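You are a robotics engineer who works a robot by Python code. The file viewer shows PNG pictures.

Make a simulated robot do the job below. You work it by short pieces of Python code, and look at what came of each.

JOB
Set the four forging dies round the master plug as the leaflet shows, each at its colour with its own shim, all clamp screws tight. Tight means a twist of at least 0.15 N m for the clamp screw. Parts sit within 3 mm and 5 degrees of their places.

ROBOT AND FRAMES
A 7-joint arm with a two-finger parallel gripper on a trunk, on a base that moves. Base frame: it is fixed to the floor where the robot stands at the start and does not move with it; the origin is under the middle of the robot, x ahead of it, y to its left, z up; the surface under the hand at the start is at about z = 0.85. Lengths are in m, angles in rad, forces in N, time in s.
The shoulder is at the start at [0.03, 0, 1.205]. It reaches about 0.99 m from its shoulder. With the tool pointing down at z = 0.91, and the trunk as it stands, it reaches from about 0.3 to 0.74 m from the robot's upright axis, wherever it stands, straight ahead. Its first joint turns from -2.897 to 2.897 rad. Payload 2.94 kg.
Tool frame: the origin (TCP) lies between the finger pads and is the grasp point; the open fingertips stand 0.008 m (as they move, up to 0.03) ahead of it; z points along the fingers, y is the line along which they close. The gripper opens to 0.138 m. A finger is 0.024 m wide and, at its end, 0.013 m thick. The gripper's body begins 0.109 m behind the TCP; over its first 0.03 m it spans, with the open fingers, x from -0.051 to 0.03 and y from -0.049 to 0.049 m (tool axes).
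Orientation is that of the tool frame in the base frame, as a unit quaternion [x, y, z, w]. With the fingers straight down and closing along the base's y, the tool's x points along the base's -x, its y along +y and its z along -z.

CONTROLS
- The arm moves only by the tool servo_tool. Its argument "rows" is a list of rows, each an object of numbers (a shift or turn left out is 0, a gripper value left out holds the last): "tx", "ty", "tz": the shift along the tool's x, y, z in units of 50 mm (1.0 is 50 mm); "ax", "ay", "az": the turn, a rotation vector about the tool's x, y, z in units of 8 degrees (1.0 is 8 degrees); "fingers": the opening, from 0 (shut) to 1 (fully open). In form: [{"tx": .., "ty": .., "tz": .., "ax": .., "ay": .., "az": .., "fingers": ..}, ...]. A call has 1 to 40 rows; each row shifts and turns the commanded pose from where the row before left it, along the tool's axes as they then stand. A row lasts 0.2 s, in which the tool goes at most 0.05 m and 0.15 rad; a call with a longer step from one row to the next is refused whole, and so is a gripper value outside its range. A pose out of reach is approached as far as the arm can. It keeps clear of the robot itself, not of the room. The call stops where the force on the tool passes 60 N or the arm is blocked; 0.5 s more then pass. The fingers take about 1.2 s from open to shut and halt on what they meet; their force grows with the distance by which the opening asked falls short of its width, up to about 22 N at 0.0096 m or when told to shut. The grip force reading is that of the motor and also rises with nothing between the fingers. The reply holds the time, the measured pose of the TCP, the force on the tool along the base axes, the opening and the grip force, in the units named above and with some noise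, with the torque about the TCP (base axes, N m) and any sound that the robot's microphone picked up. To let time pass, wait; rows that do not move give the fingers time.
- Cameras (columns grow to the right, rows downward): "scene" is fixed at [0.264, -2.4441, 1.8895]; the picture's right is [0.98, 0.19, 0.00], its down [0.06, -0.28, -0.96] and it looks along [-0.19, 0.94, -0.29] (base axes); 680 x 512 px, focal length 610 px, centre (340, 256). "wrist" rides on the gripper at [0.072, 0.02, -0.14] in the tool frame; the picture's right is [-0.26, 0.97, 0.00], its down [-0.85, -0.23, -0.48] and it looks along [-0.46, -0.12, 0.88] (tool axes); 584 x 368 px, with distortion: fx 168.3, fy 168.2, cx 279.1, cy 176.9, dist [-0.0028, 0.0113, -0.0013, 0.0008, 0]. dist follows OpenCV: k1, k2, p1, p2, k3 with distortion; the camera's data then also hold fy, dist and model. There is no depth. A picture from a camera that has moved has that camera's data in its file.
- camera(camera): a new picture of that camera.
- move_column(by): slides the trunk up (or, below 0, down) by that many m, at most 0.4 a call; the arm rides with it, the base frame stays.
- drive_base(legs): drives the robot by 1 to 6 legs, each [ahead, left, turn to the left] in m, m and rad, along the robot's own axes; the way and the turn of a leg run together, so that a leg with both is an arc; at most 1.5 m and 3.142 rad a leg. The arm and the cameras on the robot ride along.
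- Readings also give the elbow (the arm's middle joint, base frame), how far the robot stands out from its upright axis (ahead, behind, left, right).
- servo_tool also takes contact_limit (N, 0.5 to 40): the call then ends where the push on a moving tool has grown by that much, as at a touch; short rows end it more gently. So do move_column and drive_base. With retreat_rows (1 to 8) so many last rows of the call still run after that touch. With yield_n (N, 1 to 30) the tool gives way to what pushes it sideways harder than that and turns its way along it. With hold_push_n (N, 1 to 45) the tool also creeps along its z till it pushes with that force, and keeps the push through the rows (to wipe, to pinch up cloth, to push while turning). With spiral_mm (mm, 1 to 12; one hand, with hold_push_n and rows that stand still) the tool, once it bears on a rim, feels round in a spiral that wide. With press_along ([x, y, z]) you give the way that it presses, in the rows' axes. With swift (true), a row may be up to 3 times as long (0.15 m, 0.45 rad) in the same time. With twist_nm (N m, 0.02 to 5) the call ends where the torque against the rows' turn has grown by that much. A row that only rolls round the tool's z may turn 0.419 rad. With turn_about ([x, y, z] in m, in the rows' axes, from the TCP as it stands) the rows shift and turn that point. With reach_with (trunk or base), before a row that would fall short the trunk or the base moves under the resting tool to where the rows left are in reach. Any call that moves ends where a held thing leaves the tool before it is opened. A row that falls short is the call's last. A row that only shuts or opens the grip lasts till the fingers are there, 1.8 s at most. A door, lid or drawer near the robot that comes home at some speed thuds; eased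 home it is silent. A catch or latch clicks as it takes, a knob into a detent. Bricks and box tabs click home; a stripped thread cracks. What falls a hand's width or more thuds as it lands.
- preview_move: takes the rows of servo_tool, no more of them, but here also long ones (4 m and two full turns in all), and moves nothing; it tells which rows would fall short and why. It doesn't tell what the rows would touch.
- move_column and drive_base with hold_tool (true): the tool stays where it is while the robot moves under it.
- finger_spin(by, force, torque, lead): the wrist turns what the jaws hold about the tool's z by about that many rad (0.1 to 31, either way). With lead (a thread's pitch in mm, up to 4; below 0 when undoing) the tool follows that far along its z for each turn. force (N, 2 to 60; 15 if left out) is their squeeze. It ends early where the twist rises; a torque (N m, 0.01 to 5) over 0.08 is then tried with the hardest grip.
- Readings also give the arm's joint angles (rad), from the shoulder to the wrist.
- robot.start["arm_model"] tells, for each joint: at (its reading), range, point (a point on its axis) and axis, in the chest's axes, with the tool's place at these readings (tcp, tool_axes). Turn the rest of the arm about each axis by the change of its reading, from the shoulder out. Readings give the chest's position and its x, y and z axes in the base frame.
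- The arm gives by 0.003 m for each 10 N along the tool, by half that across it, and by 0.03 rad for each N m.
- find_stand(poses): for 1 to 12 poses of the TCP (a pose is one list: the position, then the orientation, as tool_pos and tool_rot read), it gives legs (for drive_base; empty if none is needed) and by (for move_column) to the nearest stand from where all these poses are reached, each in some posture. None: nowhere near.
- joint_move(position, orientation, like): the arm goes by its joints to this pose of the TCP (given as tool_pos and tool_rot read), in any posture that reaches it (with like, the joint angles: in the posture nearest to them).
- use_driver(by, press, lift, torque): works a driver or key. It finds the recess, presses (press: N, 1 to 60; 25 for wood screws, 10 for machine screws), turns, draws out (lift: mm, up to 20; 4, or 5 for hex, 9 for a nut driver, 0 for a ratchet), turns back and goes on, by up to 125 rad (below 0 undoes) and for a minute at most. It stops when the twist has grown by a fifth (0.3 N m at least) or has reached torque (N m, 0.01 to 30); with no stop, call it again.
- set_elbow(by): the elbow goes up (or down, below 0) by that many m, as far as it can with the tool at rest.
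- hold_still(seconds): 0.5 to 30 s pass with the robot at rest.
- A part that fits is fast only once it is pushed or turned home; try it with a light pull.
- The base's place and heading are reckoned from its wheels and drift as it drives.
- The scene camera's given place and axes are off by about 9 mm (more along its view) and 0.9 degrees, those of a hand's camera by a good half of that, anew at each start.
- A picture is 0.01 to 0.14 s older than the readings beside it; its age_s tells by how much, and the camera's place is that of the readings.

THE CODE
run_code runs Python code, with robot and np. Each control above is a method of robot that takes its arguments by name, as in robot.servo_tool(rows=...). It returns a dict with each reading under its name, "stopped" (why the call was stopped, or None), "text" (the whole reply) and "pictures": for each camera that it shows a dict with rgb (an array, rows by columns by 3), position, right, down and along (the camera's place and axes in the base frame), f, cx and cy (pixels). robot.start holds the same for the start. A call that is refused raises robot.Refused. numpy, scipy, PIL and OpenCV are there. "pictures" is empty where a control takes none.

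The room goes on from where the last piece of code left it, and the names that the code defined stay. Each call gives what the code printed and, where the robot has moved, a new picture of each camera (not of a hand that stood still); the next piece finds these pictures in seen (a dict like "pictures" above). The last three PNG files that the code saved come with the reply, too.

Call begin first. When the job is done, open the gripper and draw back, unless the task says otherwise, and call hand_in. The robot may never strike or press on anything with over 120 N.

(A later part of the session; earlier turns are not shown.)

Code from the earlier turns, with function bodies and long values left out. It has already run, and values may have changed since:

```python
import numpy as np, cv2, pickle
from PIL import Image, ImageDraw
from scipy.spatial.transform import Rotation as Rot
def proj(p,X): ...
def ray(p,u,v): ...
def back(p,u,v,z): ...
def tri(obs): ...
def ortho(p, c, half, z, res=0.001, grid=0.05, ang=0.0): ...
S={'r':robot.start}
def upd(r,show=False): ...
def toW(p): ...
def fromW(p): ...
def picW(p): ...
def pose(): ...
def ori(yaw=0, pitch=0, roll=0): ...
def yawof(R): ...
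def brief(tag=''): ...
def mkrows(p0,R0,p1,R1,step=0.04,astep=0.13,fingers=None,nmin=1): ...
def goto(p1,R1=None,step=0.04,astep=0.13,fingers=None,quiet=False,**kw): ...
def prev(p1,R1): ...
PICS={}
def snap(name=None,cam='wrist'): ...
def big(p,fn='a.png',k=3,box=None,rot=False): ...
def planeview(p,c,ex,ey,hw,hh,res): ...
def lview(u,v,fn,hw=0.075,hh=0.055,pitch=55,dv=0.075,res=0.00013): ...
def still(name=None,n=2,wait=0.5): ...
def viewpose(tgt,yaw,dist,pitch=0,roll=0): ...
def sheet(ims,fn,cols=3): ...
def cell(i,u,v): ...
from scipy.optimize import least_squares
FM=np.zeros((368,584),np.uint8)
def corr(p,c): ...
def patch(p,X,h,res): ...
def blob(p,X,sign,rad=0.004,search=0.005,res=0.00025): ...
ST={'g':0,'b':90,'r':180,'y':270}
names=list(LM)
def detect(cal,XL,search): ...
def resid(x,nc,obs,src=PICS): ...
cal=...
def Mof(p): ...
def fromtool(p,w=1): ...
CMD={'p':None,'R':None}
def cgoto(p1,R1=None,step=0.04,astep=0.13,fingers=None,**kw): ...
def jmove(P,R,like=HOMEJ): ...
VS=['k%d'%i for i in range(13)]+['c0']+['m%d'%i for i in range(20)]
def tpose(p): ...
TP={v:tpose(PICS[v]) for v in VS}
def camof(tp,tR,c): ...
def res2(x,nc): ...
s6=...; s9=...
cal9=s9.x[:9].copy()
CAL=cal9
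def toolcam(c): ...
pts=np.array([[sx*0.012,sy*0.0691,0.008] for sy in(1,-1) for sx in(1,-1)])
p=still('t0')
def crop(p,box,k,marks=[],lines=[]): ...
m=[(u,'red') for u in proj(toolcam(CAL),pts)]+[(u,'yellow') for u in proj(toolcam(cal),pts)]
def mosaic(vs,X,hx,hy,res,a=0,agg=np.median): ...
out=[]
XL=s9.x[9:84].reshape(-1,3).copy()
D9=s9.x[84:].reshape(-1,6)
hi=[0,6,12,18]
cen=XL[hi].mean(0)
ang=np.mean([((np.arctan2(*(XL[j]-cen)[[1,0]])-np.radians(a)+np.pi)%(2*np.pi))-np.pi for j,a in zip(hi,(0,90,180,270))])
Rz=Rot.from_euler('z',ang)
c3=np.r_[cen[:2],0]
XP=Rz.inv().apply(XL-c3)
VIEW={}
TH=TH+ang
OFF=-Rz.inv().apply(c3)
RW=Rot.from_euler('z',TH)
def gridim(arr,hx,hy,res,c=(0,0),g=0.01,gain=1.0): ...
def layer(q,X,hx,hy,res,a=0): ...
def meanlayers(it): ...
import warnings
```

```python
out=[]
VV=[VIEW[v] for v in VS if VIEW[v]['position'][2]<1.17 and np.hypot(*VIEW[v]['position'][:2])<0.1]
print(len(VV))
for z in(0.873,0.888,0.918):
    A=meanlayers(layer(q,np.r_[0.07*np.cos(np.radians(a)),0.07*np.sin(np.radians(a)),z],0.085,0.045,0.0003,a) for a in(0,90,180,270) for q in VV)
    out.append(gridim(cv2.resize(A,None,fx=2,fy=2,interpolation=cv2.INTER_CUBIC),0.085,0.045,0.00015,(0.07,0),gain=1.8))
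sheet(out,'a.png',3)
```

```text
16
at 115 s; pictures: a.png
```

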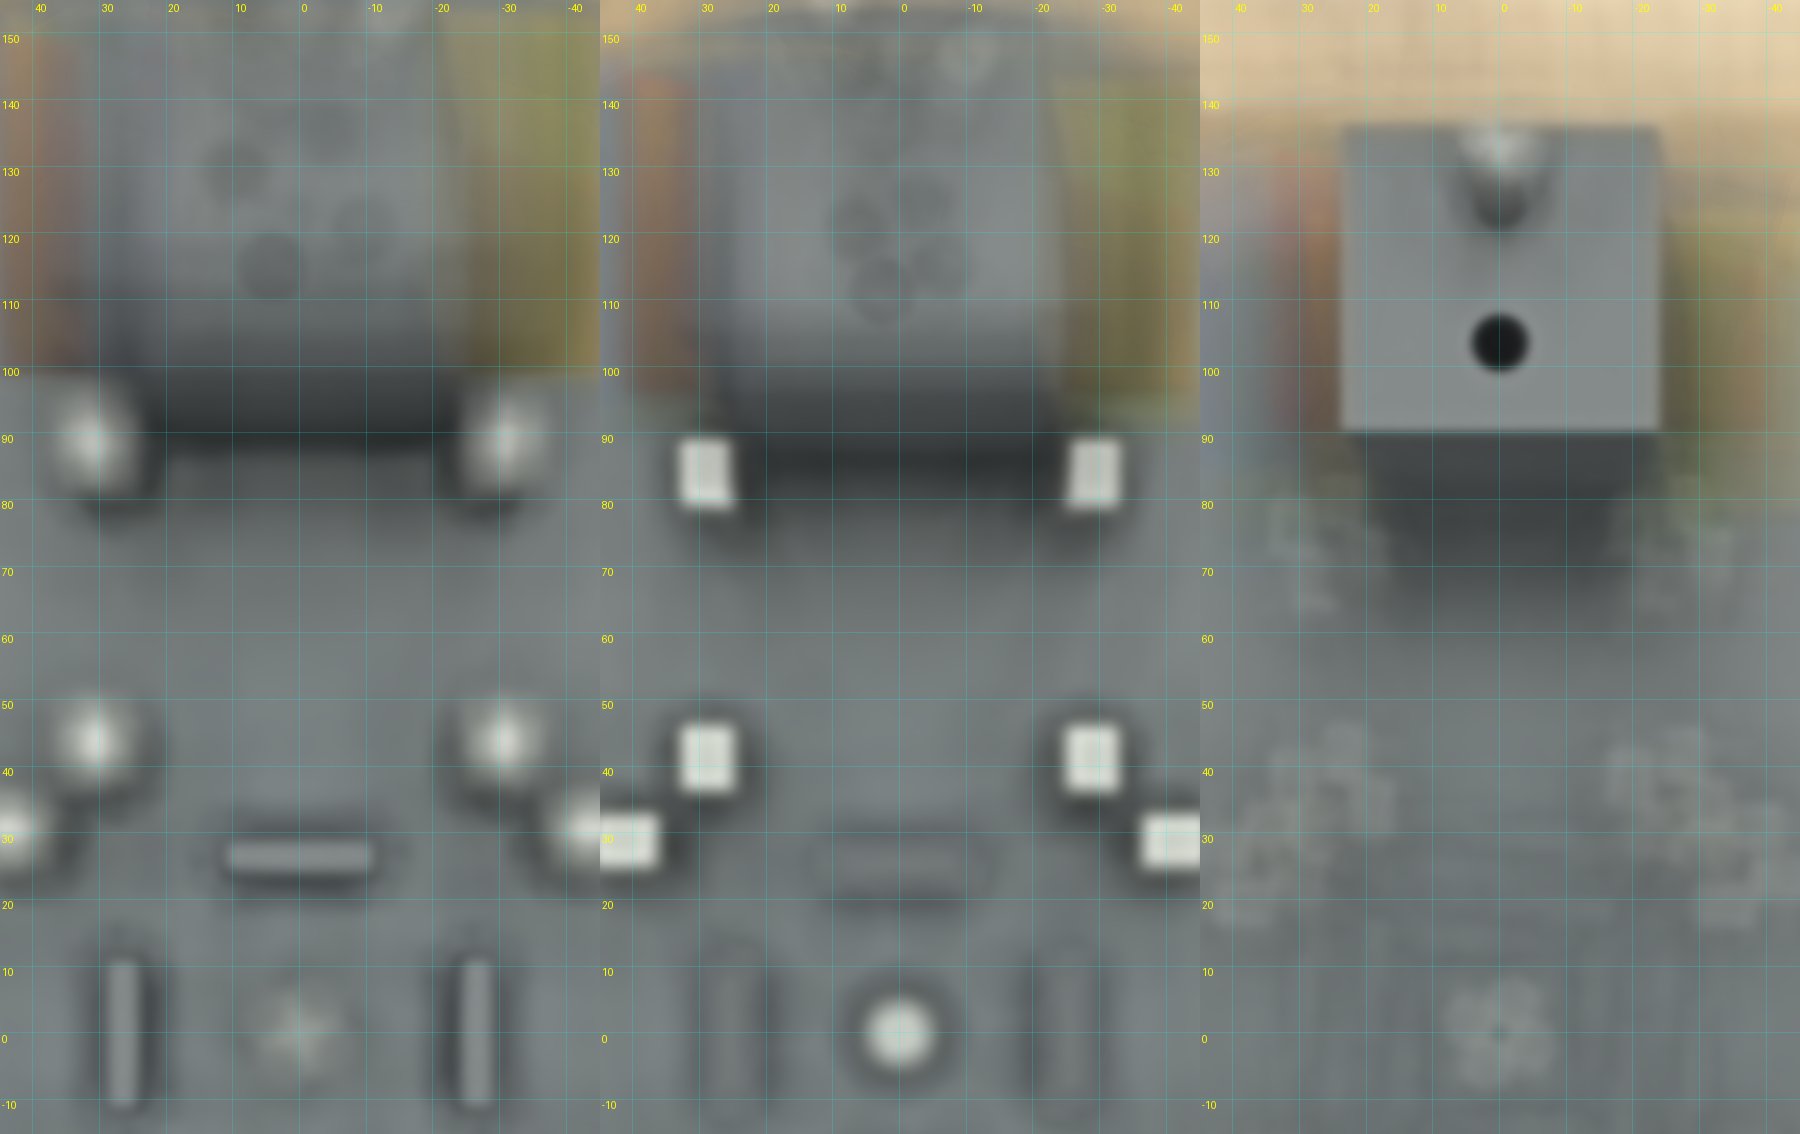

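```python
class Miss(Exception):pass
CMD['n']=1
def anchor(): CMD['p'],CMD['R']=pose();CMD['n']=1
def fuse(tol=0.005,atol=2.0):
    p,R=pose();e=p-CMD['p'];a=(R*CMD['R'].inv()).as_rotvec()
    if np.linalg.norm(e)>tol or np.degrees(np.linalg.norm(a))>atol:
        anchor();brief('MISS');print(S['r']['text']);raise Miss('off by %s %s'%(e,np.degrees(a)))
    CMD['n']=min(CMD['n']+1,8);g=1/CMD['n']
    CMD['p']=CMD['p']+g*e;CMD['R']=Rot.from_rotvec(g*a)*CMD['R']
def mv(p1=None,R1=None,step=0.04,astep=0.13,fingers=None,d=None,allow=False,tol=0.005,settle=0,**kw):
    if R1 is None:R1=CMD['R']
    if p1 is None:p1=CMD['p']+(0 if d is None else np.array(d,float))
    p1=np.array(p1,float)
    rows=mkrows(CMD['p'],CMD['R'],p1,R1,step,astep,fingers)+[{'tx':0.0}]*settle
    while rows:
        r=upd(robot.servo_tool(rows=rows[:40],**kw));rows=rows[40:]
        if r['stopped']:break
    for l in r['text'].split('\n'):
        if l.startswith('sound') or 'heard' in l:print('   !!',l)
    if r['stopped']:
        anchor()
        if not allow: brief('STOP');raise Miss(r['stopped'])
    else:
        CMD['p'],CMD['R']=p1,R1;fuse(tol)
    return r
def grip(w,rows=1):
    r=upd(robot.servo_tool(rows=[{'fingers':float(np.clip(w/0.1384,0,1))}]+[{'tx':0.0}]*rows));return r
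def look(name=None,n=1,wait=0.5,wc=0.5):
    if wait:upd(robot.hold_still(seconds=wait))
    ps=[snap() for i in range(n)];tp,tR=tpose(ps[-1])
    if wc and np.linalg.norm(tp-CMD['p'])<0.003:
        tp=(1-wc)*tp+wc*CMD['p'];tR=Rot.from_rotvec(wc*(CMD['R']*tR.inv()).as_rotvec())*tR
    q=camof(tp,tR,CAL);q['rgb']=np.round(np.mean([x['rgb'] for x in ps],0)).astype(np.uint8);q['tool']=(tp,tR);q['op']=S['r']['opening']
    if name:VIEW[name]=q
    return q
def sp(k,r,l=0,z=0):
    a=np.radians(ST[k]);return np.array([r*np.cos(a)-l*np.sin(a),r*np.sin(a)+l*np.cos(a),z])
MOD={}
for k in ST:
    MOD[k+'hole']=(sp(k,0.10363,0,0.9179),-1,0.0042);MOD[k+'dowel']=(sp(k,0.1249,0,0.9317),1,0.0035)
    for s_ in(1,-1):
        MOD['%sp0%+d'%(k,s_)]=(sp(k,0.0413,s_*0.0289,0.8883),1,0.004);MOD['%sp1%+d'%(k,s_)]=(sp(k,0.0839,s_*0.0293,0.8882),1,0.004)
MOD['pin']=(np.array([0,0,0.8947]),1,0.0045)
# bolt heads
for j,a in enumerate((45,135,225,315)):
    X=np.array([0.132*np.cos(np.radians(a)),0.132*np.sin(np.radians(a)),0.878])
    for it in range(3):
        o=[]
        for v in VS:
            b=blob(VIEW[v],X,1,0.0065,0.005,0.0004)
            if b is not None:o.append((VIEW[v],*proj(VIEW[v],b)))
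        X,e=tri(o)
    print(X,len(o),np.median(np.abs(e)));MOD['bolt%d'%j]=(X,1,0.0065)
def movecam(q,d,piv=None):
    piv=q['tool'][0] if piv is None else piv
    R=Rot.from_rotvec(d[3:]);o=dict(q);o['position']=piv+R.apply(q['position']-piv)+d[:3]
    for k in('right','down','along'):o[k]=R.apply(q[k])
    o['tool']=(piv+R.apply(q['tool'][0]-piv)+d[:3],R*q['tool'][1]);return o
def pnp(q,keys=None,search=(0.008,0.003,0.002),sig=(0.01,0.01,0.0008,0.003,0.003,0.02),verbose=True):
    d=np.zeros(6);keys=keys or list(MOD)
    for sr in search:
        qq=movecam(q,d);U=[];X=[]
        for k in keys:
            b=blob(qq,MOD[k][0],MOD[k][1],MOD[k][2],sr,0.0004)
            if b is not None:U.append(proj(qq,b));X.append(MOD[k][0])
        U=np.array(U);X=np.array(X)
        def f(d):
            e=(proj(movecam(q,d),X)-U).ravel()/0.2
            return np.r_[np.sign(e)*np.sqrt(4*np.log1p(e*e/4)),d/np.array(sig)]
        e0=np.array([back(qq,*u,x[2])-x for u,x in zip(U,X)]);d[:2]-=np.median(e0,0)[:2]
        d=least_squares(f,d,x_scale=1e-3).x
    o=movecam(q,d);e=np.linalg.norm(proj(o,X)-U,axis=1)
    if verbose:print('pnp n=%d good=%d med=%.2f'%(len(X),(e<0.6).sum(),np.median(e)),'d mm',np.round(d[:3]*1000,1),'deg',np.round(np.degrees(d[3:]),2))
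    o['d']=d;o['good']=(e<0.6).sum();return o
def shiftframe(piv,dxy,da):
    # new = piv + Rz(da)(old-piv) + dxy
    global TH,OFF,RW
    R=Rot.from_euler('z',da);piv=np.r_[piv[:2],0];t=np.r_[dxy[:2],0]
    OFF=piv+R.apply(OFF-piv)+t;TH=TH-da;RW=Rot.from_euler('z',TH)
    CMD['p']=piv+R.apply(CMD['p']-piv)+t;CMD['R']=R*CMD['R']
def basepose():
    x,y,h=S['r']['robot x, y, heading'];p=toW(np.array([x,y,0.]));return np.array([p[0],p[1],h-TH])
def drive(x,y,h,mode='turn_first'):
    b=basepose();dh=(np.radians(h)-b[2]+np.pi)%(2*np.pi)-np.pi
    hh=b[2]+dh if mode=='turn_first' else b[2]
    dx,dy=x-b[0],y-b[1];leg=[float(np.cos(hh)*dx+np.sin(hh)*dy),float(-np.sin(hh)*dx+np.cos(hh)*dy),0.]
    T=[[0.,0.,float(dh)]] if abs(dh)>0.02 else []
    L=[leg] if np.hypot(dx,dy)>0.004 else []
    legs=T+L if mode=='turn_first' else L+T
    if not legs:return
    r=upd(robot.drive_base(legs=legs));anchor();print('base',basepose(),r['stopped'],r['stands out'])
    if r['stopped']:raise Miss(r['stopped'])
anchor();print(basepose())
mv([0.02,0,1.02],ori(0));q=pnp(look())
mv([0.0,0,1.0],ori(0));q=pnp(look())
mv([-0.08,0,1.10],ori(0))
drive(-0.53,0.0,0)
print(S['r']['text'])
```

```text
[0.0987 0.0989 0.8781] 20 0.1
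[-0.1005  0.0992  0.8772] 18 0.1
[-0.1004 -0.1004  0.8767] 28 0.2
[ 0.0987 -0.0996  0.8784] 28 0.2
[-0.5842  0.0049  0.0216]
pnp n=27 good=26 med=0.19 d mm [ 0.1  0.3 -0.3] deg [ 0.   -0.14  0.02]
pnp n=27 good=27 med=0.23 d mm [0.6 0.8 0.2] deg [ 0.03 -0.11 -0.09]
base [-0.5299 -0.0001  0.0036] None [0.554, 0.283, 0.286, 0.283]
time_s: 121.0
tool_pos: [0.5308, 0.4033, 1.1008]
tool_rot: [-0.208, 0.978, 0.002, 0.001]
contact_force: [0.9, -0.5, -0.5]
moment: [0.01, -0.02, 0.0]
opening: 0.1384
grip_force: 0.1
joint angles: [0.117, 0.36, 0.101, 1.772, -0.038, 1.009, 0.028]
elbow: [0.2478, 0.2673, 1.5292]
trunk travel left (down, up): [-0.425, 0.029]
robot x, y, heading: [0.0719, 0.2006, 0.447]
stands out: [0.554, 0.283, 0.286, 0.283]
chest position: [0.0714, 0.1986, 1.2052]
chest axes: [[0.901, 0.4338, 0.0002], [-0.4338, 0.901, 0.0], [-0.0002, -0.0001, 1.0]]
at 121 s; pictures: scene, wrist
```

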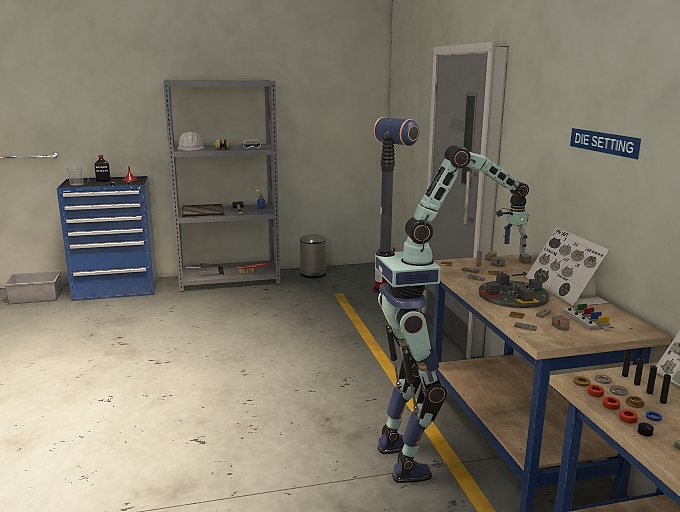

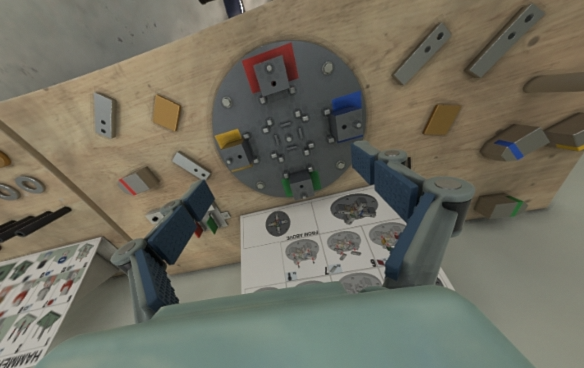

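```python
def register(poses,keys=None,first=(0.012,0.004,0.002)):
    ds=[]
    for i,(P,R) in enumerate(poses):
        mv(P,R);q=look();o=pnp(q,keys,search=first if i==0 else (0.004,0.002))
        if o['good']<5: raise Miss('few marks')
        # world correction at the plate centre
        d=o['d'];piv=q['tool'][0];sh=piv+Rot.from_rotvec(d[3:]).apply(np.array([piv[0],piv[1],0.92])-piv)+d[:3]
        g=1/(i+1);shiftframe(piv,g*(sh-piv)[:2],g*d[5])
    print('base',basepose())
REG=[([0.01,0,1.02],ori(0)),([0.02,0.02,1.0],ori(20)),([0.0,-0.02,1.01],ori(-20))]
register(REG)
mv([0.0,0.2,1.08],ori(0))
mv([-0.02,0.33,1.06],ori(30));look('sl0')
mv([0.02,0.42,1.07],ori(30,15));look('sl1')
mv([0.1,0.35,1.08],ori(30,20));look('sl2')
mv([-0.06,0.48,1.07],ori(60));look('sl3')
sheet([ortho(VIEW[v],(0.1,0.4),(0.35,0.28),0.856,res=0.0007,grid=0.05) for v in('sl1','sl2')],'a.png',2)
```

```text
pnp n=28 good=26 med=0.19 d mm [-0.1  0.4  0.6] deg [ 0.06 -0.05  0.01]
pnp n=24 good=24 med=0.23 d mm [0.  0.  0.4] deg [0.14 0.03 0.03]
pnp n=26 good=26 med=0.21 d mm [-0.8 -0.   0.1] deg [ 0.04 -0.01  0.13]
base [-0.5298 -0.0001  0.0048]
at 136 s; pictures: scene, wrist, a.png
```

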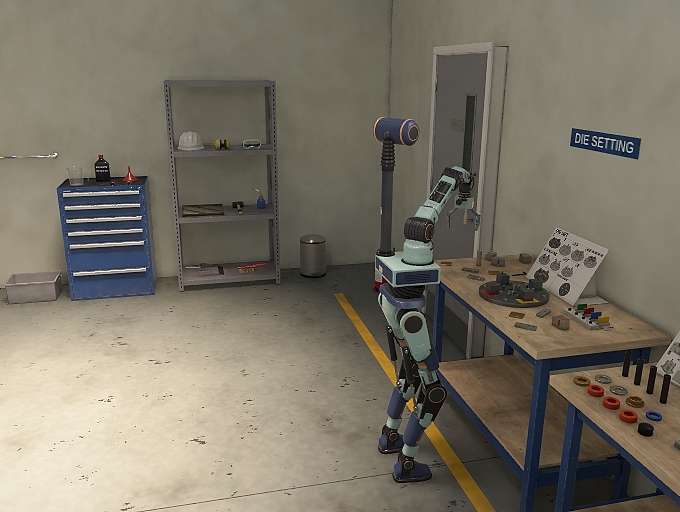

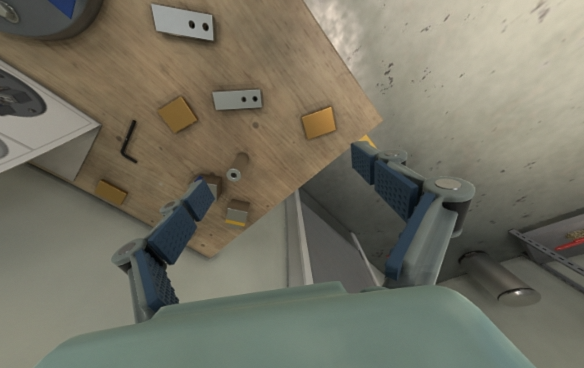

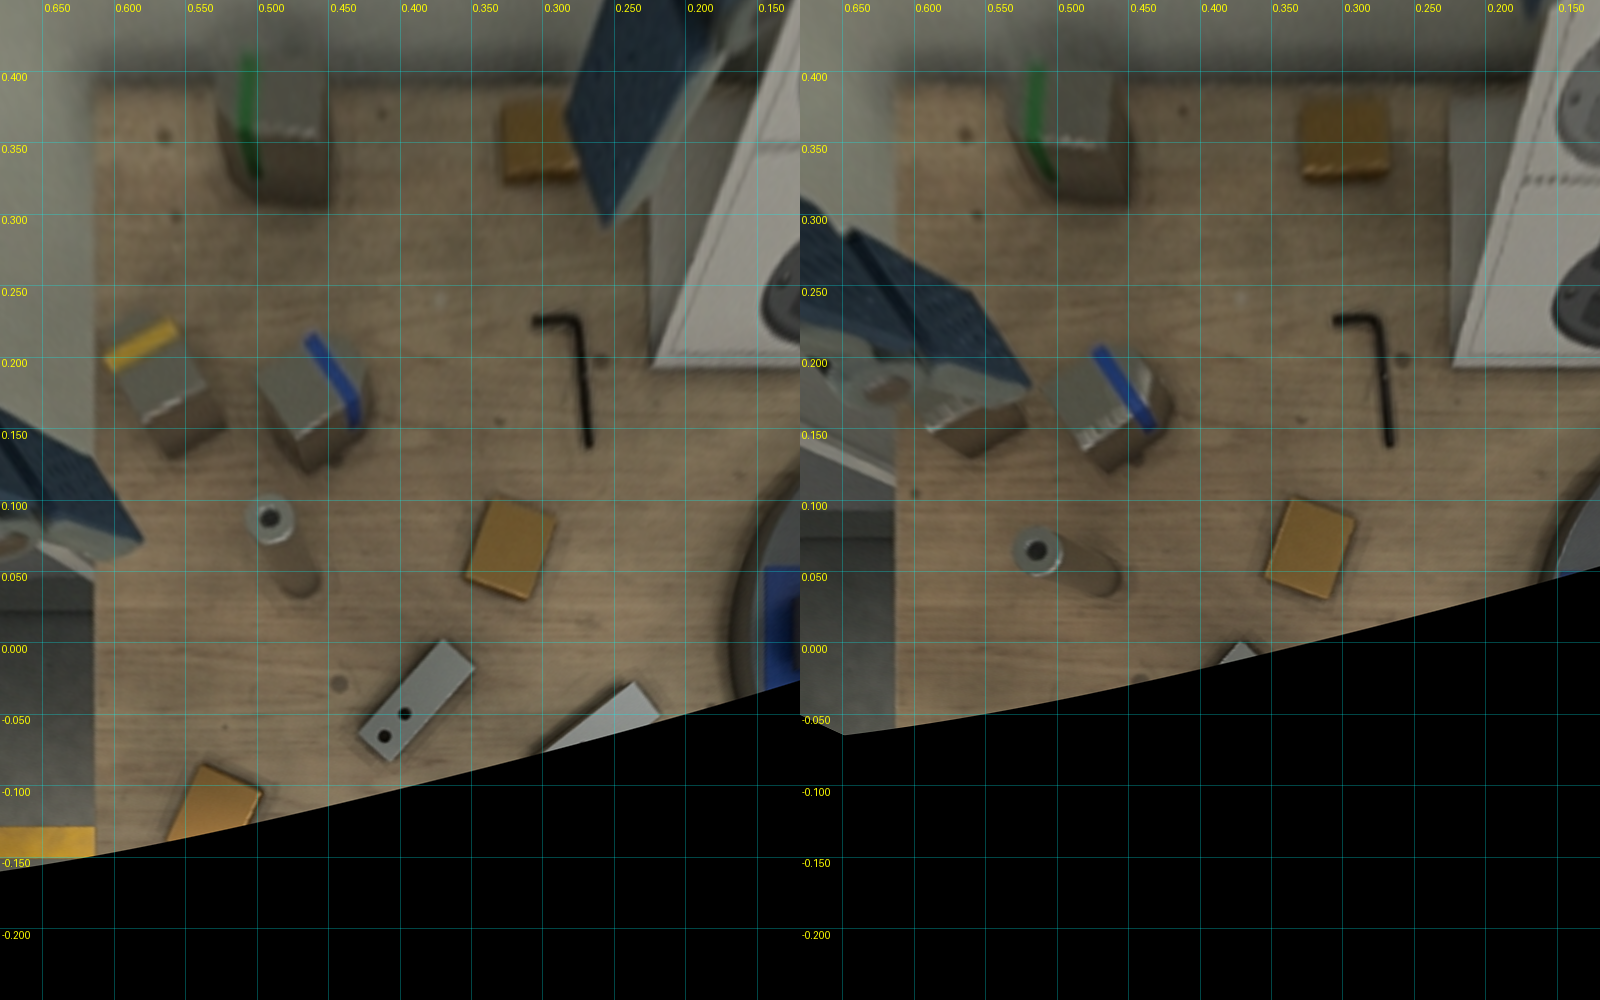

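```python
mv([-0.02,0.2,1.08],ori(0))
mv([-0.02,-0.25,1.06],ori(-20))
mv([-0.04,-0.30,1.0],ori(-20));look('sr0')
mv([0.09,-0.30,1.0],ori(-20,10));look('sr1')
mv([0.12,-0.33,1.0],ori(-30,20));look('sr2')
mv([0.12,-0.24,1.0],ori(-70,10));look('sr3')
sheet([ortho(VIEW[v],(0.03,-0.33),(0.25,0.18),0.86,res=0.0005,grid=0.05) for v in('sr0','sr1')],'a.png',2)
sheet([crop(VIEW[v],(100,0,460,220),3) for v in('sr2','sr3')],'b.png',1)
```

```text
at 148 s; pictures: scene, wrist, a.png, b.png
```

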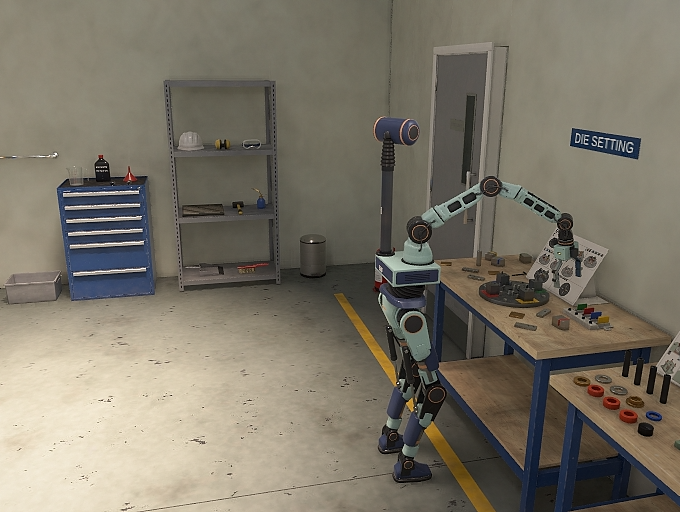

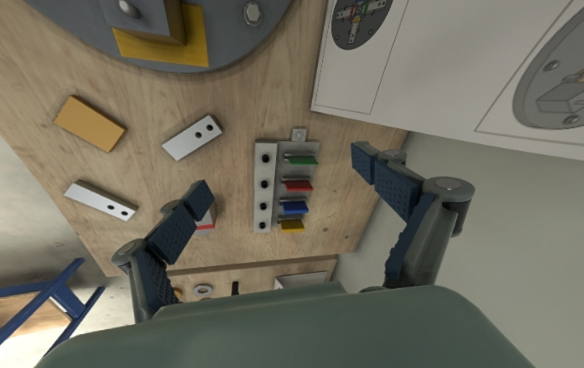

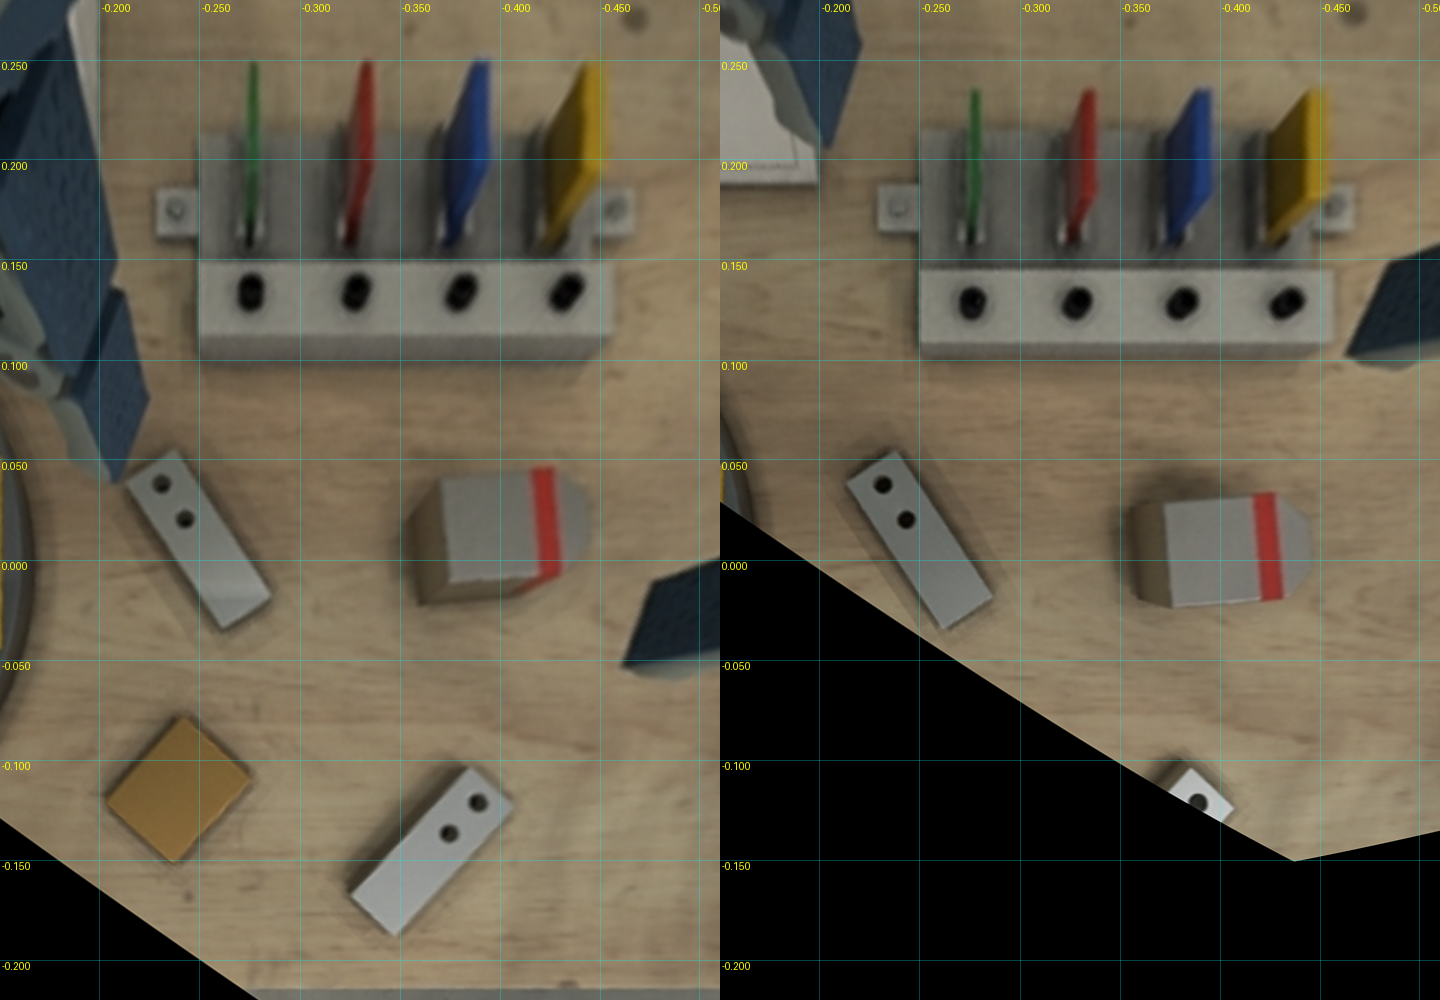

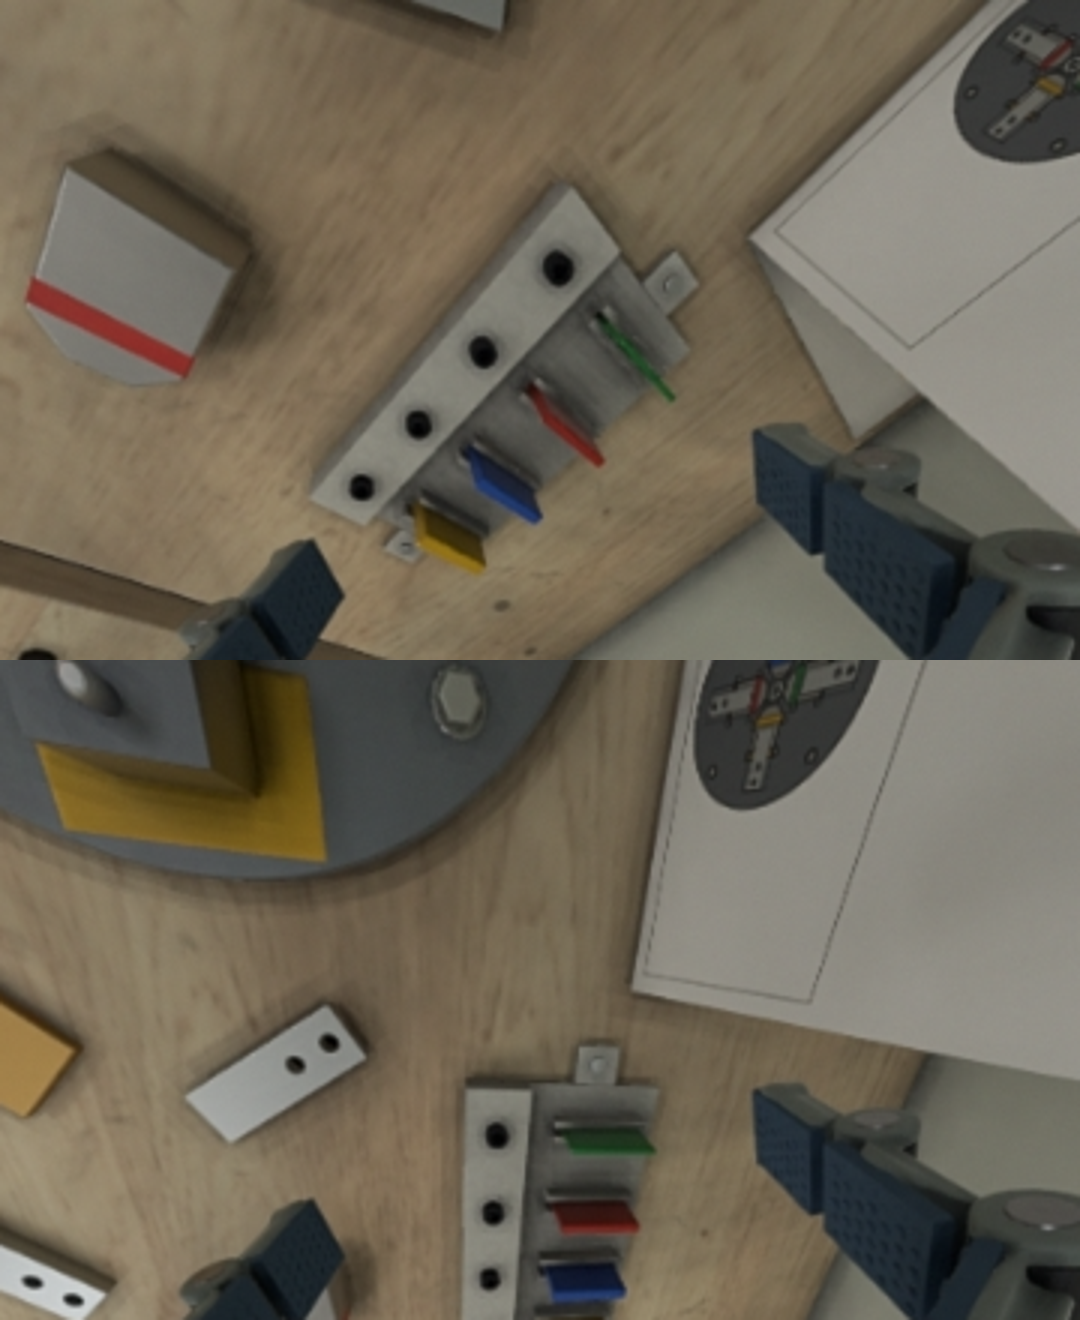

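```python
def force(t=0.6):
    r=upd(robot.hold_still(seconds=t));return RW.inv().apply(r['mean force'])
def raw(d=(0,0,0),R1=None,fingers=None,step=0.01,still=3,**kw):
    R1=R1 or CMD['R'];p1=CMD['p']+np.array(d,float)
    r=upd(robot.servo_tool(rows=mkrows(CMD['p'],CMD['R'],p1,R1,step,0.05,fingers)+[{'tx':0.0}]*still,**kw))
    if r['stopped']:anchor();brief('STOP')
    else:CMD['p'],CMD['R']=p1,R1
    for l in r['text'].split('\n'):
        if 'sound' in l or 'heard' in l:print('   !!',l)
    return RW.inv().apply(r.get('mean force',r['contact_force']))
def creep(dirv,maxd,fmax=3.0,st=0.001,F0=None,verbose=False,lat=None):
    dirv=np.array(dirv,float);F0=force(1.0) if F0 is None else F0;s=0;F=np.zeros(3)
    while s<maxd-1e-6:
        h=min(st,maxd-s);F=raw(dirv*h,still=4)-F0;s+=h
        if verbose:print('   ',np.round(CMD['p']*1000,1),np.round(F,1))
        if -F@dirv>fmax or (lat and np.linalg.norm(F-(F@dirv)*dirv)>lat):return True,F
    return False,F
mv([-0.05,-0.1,1.06],ori(0));mv([-0.18,0.15,1.0],ori(0),fingers=0.0)
TIP={}
for w in(0.0,0.028,0.048):
    grip(w);mv([-0.18,0.15,0.895]);mv([-0.18,0.15,0.886])
    hit,F=creep([0,0,-1],0.02,3,verbose=(w==0));z=CMD['p'][2]+F[2]*0.0003
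    print(w,S['r']['opening'],hit,F,z,pose()[0]);TIP[w]=z-0.85
    mv([-0.18,0.15,0.90])
print(S['r']['text'])
```

```text
[-180.   150.1  885. ] [0.3 0.  0.1]
    [-180.   150.1  884. ] [ 0.1 -0.2 -0.2]
    [-180.   150.1  883. ] [ 0.4 -0.  -0. ]
    [-180.   150.1  882. ] [ 0.3 -0.3  0.2]
    [-180.   150.1  881. ] [0.4 0.1 0.1]
    [-180.   150.1  880. ] [0.3 0.1 0.1]
    [-180.   150.1  879. ] [ 0.2 -0.   0.2]
    [-180.   150.1  878. ] [ 0.1 -0.1  0.2]
    [-180.   150.1  877. ] [0.  0.2 0.9]
    [-180.   150.1  876. ] [-0.3 -0.1  3.3]
0.0 0.0 True [-0.3201 -0.0918  3.34  ] 0.877002 [-0.1796  0.1502  0.8764]
0.028 0.0278 True [-0.3525  0.1669  5.91  ] 0.879673 [-0.1814  0.1495  0.8794]
0.048 0.0482 True [-0.3077 -0.2526  5.47  ] 0.879591 [-0.1811  0.1495  0.8796]
time_s: 192.2
tool_pos: [0.324, 0.4864, 0.9005]
tool_rot: [-0.218, 0.976, 0.002, 0.0]
contact_force: [0.8, 0.9, 0.3]
moment: [-0.01, 0.03, -0.04]
opening: 0.0482
grip_force: 0.0
joint angles: [-0.367, 0.548, 0.073, 2.286, -0.117, 0.307, 0.548]
elbow: [0.2469, 0.3715, 1.4978]
joints allow a turn about the tool's z of: [3.665, -4.538]
trunk travel left (down, up): [-0.425, 0.029]
robot x, y, heading: [0.0722, 0.2007, 0.447]
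stands out: [0.405, 0.283, 0.287, 0.283]
chest position: [0.0719, 0.1995, 1.2066]
chest axes: [[0.901, 0.4338, -0.0003], [-0.4338, 0.901, -0.0002], [0.0002, 0.0003, 1.0]]
at 192 s; pictures: scene, wrist
```

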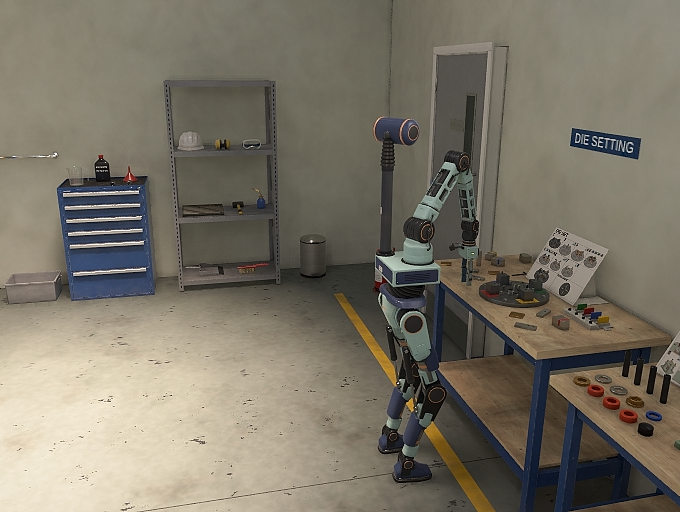

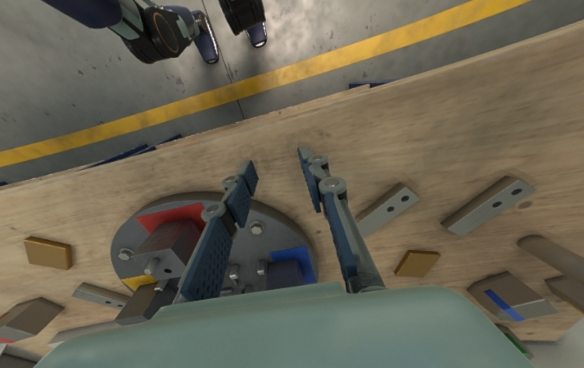

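```python
def tip(w): return 0.0299-0.0675+np.sqrt(0.0675**2-((w-0.038)/2)**2)
print([tip(w) for w in(0,0.028,0.048,0.138)])
mv([-0.16,0.13,0.99],fingers=0);mv([-0.103,0,0.98]);mv([-0.103,0,0.952])
hit,F=creep([0,0,-1],0.015,2.5);print('block',hit,F,CMD['p'][2]+F[2]*0.0003-tip(0))
mv([-0.103,0,0.98]);mv([-0.07,0.07,0.98]);mv([-0.07,0.07,0.903])
hit,F=creep([0,0,-1],0.015,2.5);print('plate',hit,F,CMD['p'][2]+F[2]*0.0003-tip(0))
mv([-0.07,0.07,1.02])
mv([-0.04,0.25,1.05],ori(30),fingers=1)
print(robot.find_stand(poses=[list(map(float,np.r_[fromW(P),(RW*R).as_quat()])) for P,R in [([0.045,0.47,0.93],ori(30)),([0,0,0.93],ori(0)),([0,0,1.03],ori(0))]])['text'])
```

```text
[np.float64(0.027170749571083383), np.float64(0.029714560089181302), np.float64(0.029714560089181302), np.float64(0.007745892868042628)]
block True [-0.474  -1.6786  2.98  ] 0.9167357504289165
plate True [-0.5208 -0.1185  2.69  ] 0.8682987504289167
legs: [[0.0, 0.225, 0.0]]
by: 0.0
at 221 s; pictures: scene, wrist
```

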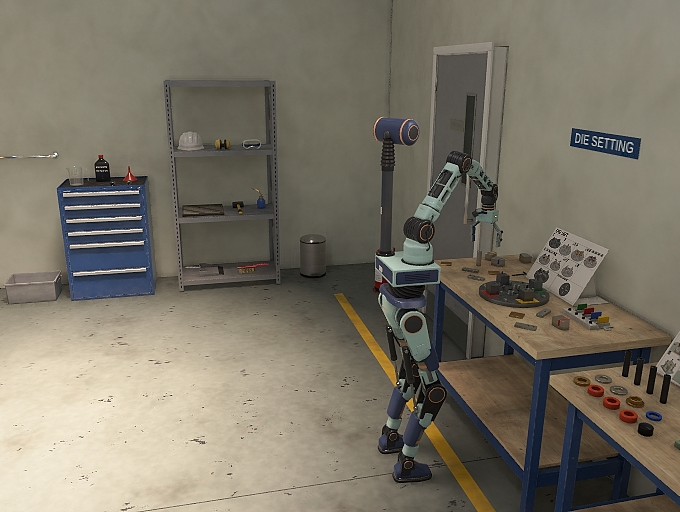

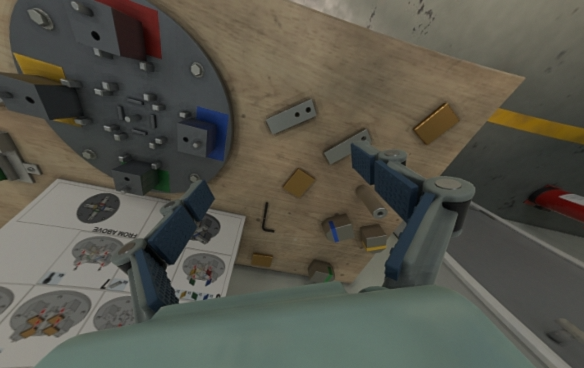

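```python
mv([-0.04,0.1,1.08],ori(0))
drive(-0.53,0.22,0)
register(REG)
mv([0.0,0.25,1.06],ori(0))
vs=[]
for i,(P,y) in enumerate([([0.0,0.46,1.02],0),([0.07,0.47,1.0],0),([0.045,0.49,1.0],90),([0.045,0.45,1.0],-60)]):
    mv(P,ori(y));vs.append(look('pl%d'%i))
X=np.array([0.045,0.47,0.925])
for it in range(4):
    o=[]
    for q in vs:
        b=blob(q,X,-1,0.0055,0.008,0.0003)
        if b is not None:o.append((q,*proj(q,b)))
    X,e=tri(o);print(X,e)
PLUG=X
sheet([gridim(layer(q,X,0.04,0.04,0.0002)[...,:3],0.04,0.04,0.0002,X,gain=1.3) for q in vs]+[gridim(layer(q,np.r_[X[:2],0.85],0.04,0.04,0.0002)[...,:3],0.04,0.04,0.0002,X,gain=1.3) for q in vs],'a.png',4)
```

```text
base [-0.531   0.2228  0.0088] None [0.543, 0.283, 0.286, 0.283]
pnp n=28 good=25 med=0.18 d mm [ 0.1 -4.3 -0. ] deg [ 0.04 -0.02 -0.08]
pnp n=24 good=23 med=0.21 d mm [-0.7  0.1 -0.1] deg [0.01 0.24 0.04]
pnp n=26 good=25 med=0.24 d mm [-0.6  0.7  0.1] deg [ 0.08 -0.05  0.14]
base [-0.5314  0.2193  0.0085]
[0.0447 0.4706 0.9348] [array([0.5, 0. ]), array([-0. ,  0.5]), array([ 0.1, -0.5]), array([-0.3, -0.1])]
[0.0447 0.4706 0.9348] [array([0.5, 0. ]), array([-0. ,  0.5]), array([ 0.1, -0.5]), array([-0.3, -0.1])]
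[0.0447 0.4706 0.9348] [array([0.5, 0. ]), array([-0. ,  0.5]), array([ 0.1, -0.5]), array([-0.3, -0.1])]
[0.0447 0.4706 0.9348] [array([0.5, 0. ]), array([-0. ,  0.5]), array([ 0.1, -0.5]), array([-0.3, -0.1])]
at 246 s; pictures: scene, wrist, a.png
```

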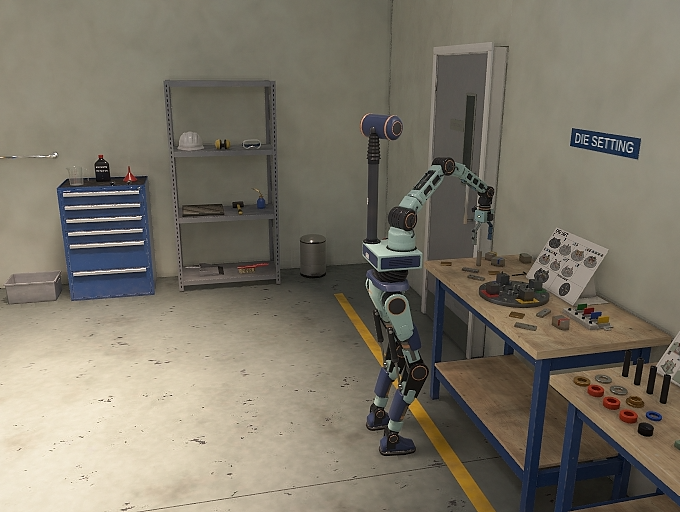

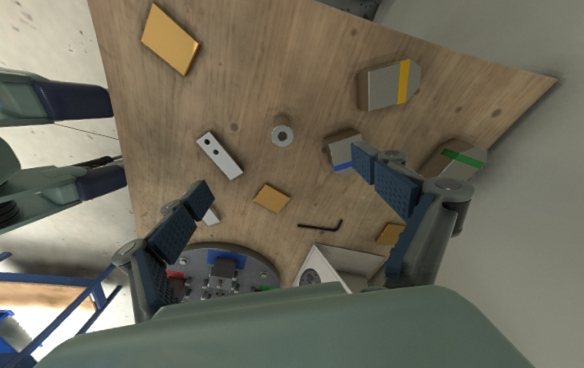

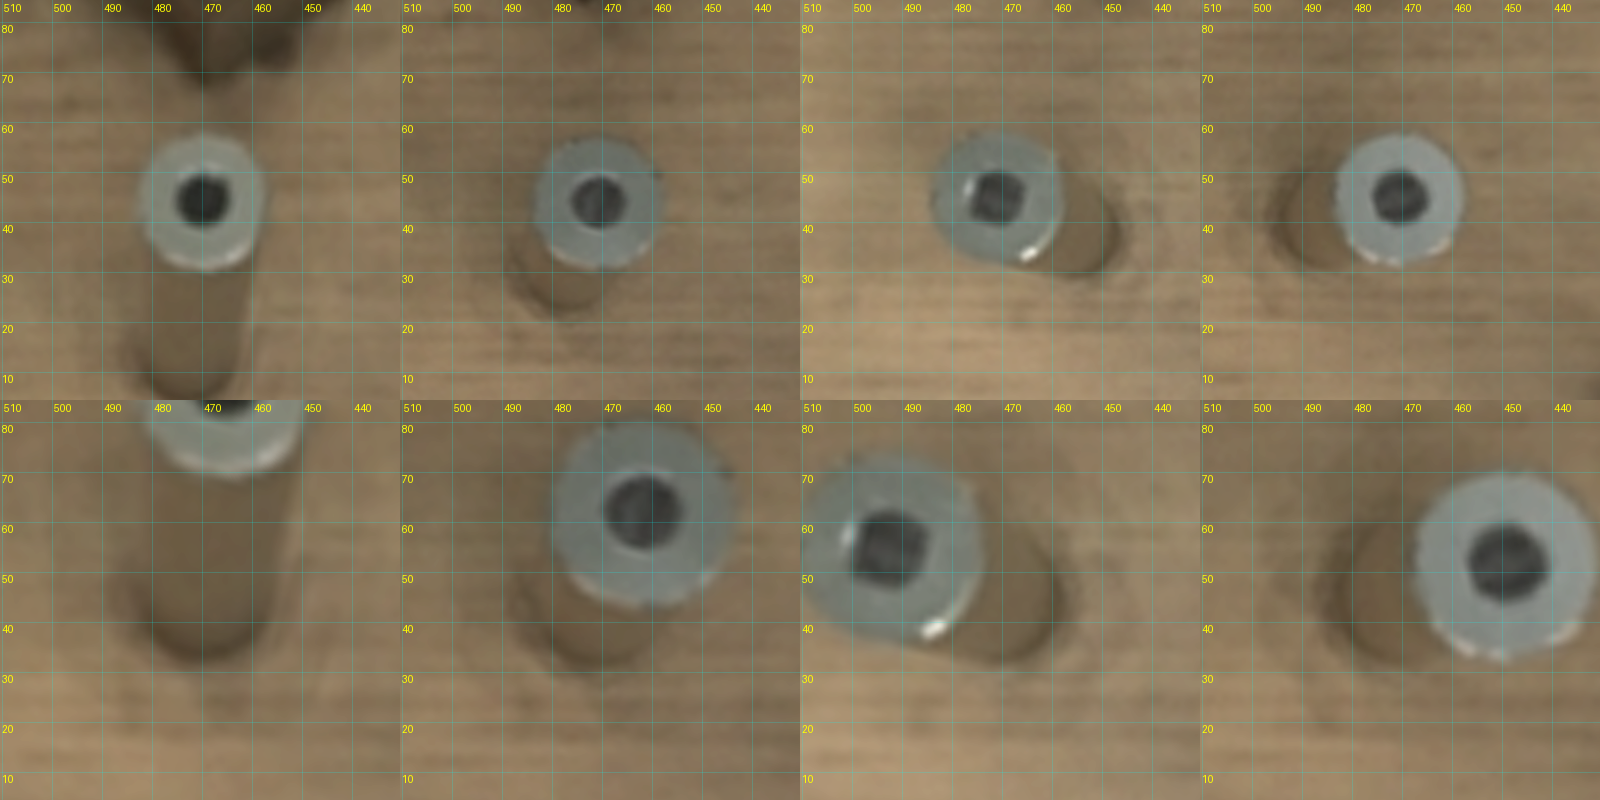

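```python
mv([PLUG[0],PLUG[1],1.0],ori(0),fingers=0.05/0.1384,settle=3)
mv([PLUG[0],PLUG[1],0.937],ori(0),step=0.015,settle=2)
q=look('plg0');brief()
grip(0.032);grip(0.0,3);brief();print(force())
q1=look('plg1')
sheet([crop(q,(210,110,370,260),5),crop(q1,(210,110,370,260),5)],'a.png',2)
```

```text
t=251 pos [0.0435 0.4705 0.9361] z [ 0.  0. -1.] yaw=-0.1 F [ 0.3  0.6 -0.1] M [-0.    0.01  0.01] op 0.0496 gf 0.0 stop None
 t=253 pos [0.0435 0.4707 0.9362] z [ 0.  0. -1.] yaw=-0.1 F [-0.4  0.4 -0.4] M [0.04 0.02 0.03] op 0.0265 gf 20.6 stop None
[-0.125   0.6236  0.28  ]
at 254 s; pictures: scene, wrist, a.png
```

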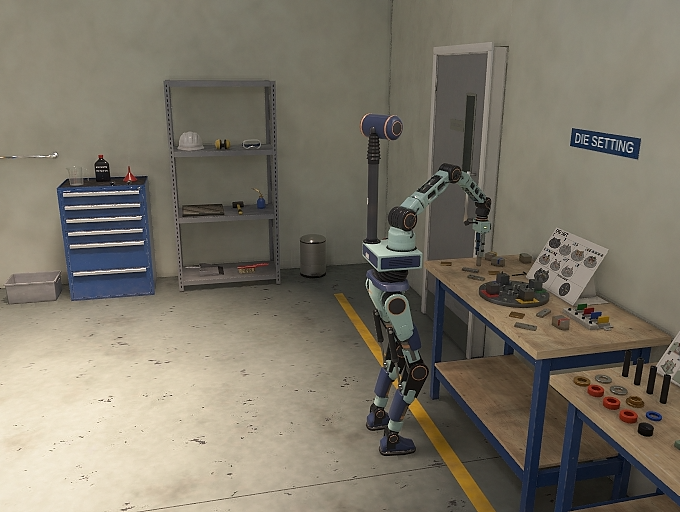

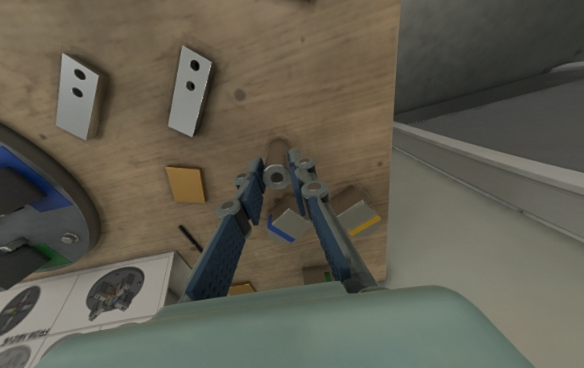

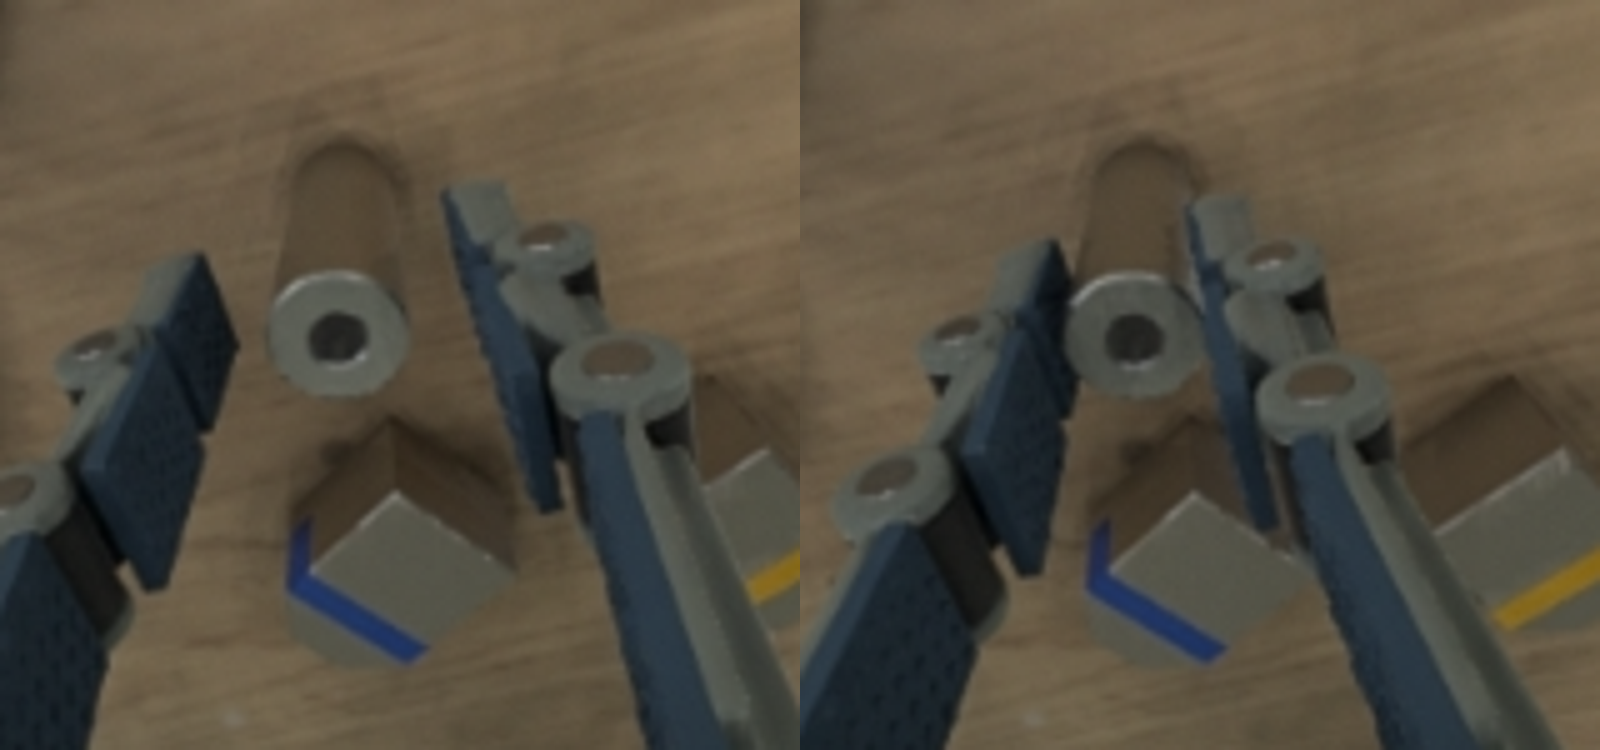

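```python
mv(d=[0,0,0.02],step=0.01);mv([0.045,0.47,1.05]);print(force())
mv([0.0,0.0,1.05]);mv([0,0,0.995],step=0.02,settle=2)
q=look('plg2',n=2);o=pnp(q)
tp,tR=o['tool'];print(tp,tR.apply([0,0,1]))
for dz in(-0.002,-0.005,-0.007):
    b=blob(o,tp+[0,0,dz],-1,0.0055,0.005,0.0003) if False else None
FM0=FM.copy();FM=np.zeros_like(FM0)
for dz in(-0.002,-0.005,-0.007):
    b=blob(o,tp+[0,0,dz],-1,0.0055,0.005,0.0003);print(dz,tR.inv().apply(b-tp))
FM=FM0
def circ(c,r,n=40):
    a=np.linspace(0,2*np.pi,n);return np.array(c)+np.stack([r*np.cos(a),r*np.sin(a),0*a],1)
L=[(proj(o,tp+tR.apply(circ([0,0,z],0.0133))),'red') for z in(0.005,0.087)]+[(proj(o,circ([0,0,0.8947],0.005)),'yellow')]
crop(o,(210,90,370,240),6,lines=L).save('a.png')
```

```text
[-0.3591 -0.1507 -3.11  ]
pnp n=24 good=20 med=0.25 d mm [ 0.7 -0.2  0.5] deg [-0.04  0.09  0.1 ]
[0.0011 0.0006 0.9963] [-0.0036 -0.0032 -1.    ]
-0.002 [-0.0014 -0.0008  0.002 ]
-0.005 [-0.0029 -0.0013  0.005 ]
-0.007 [-0.004  -0.0017  0.007 ]
at 262 s; pictures: scene, wrist, a.png
```

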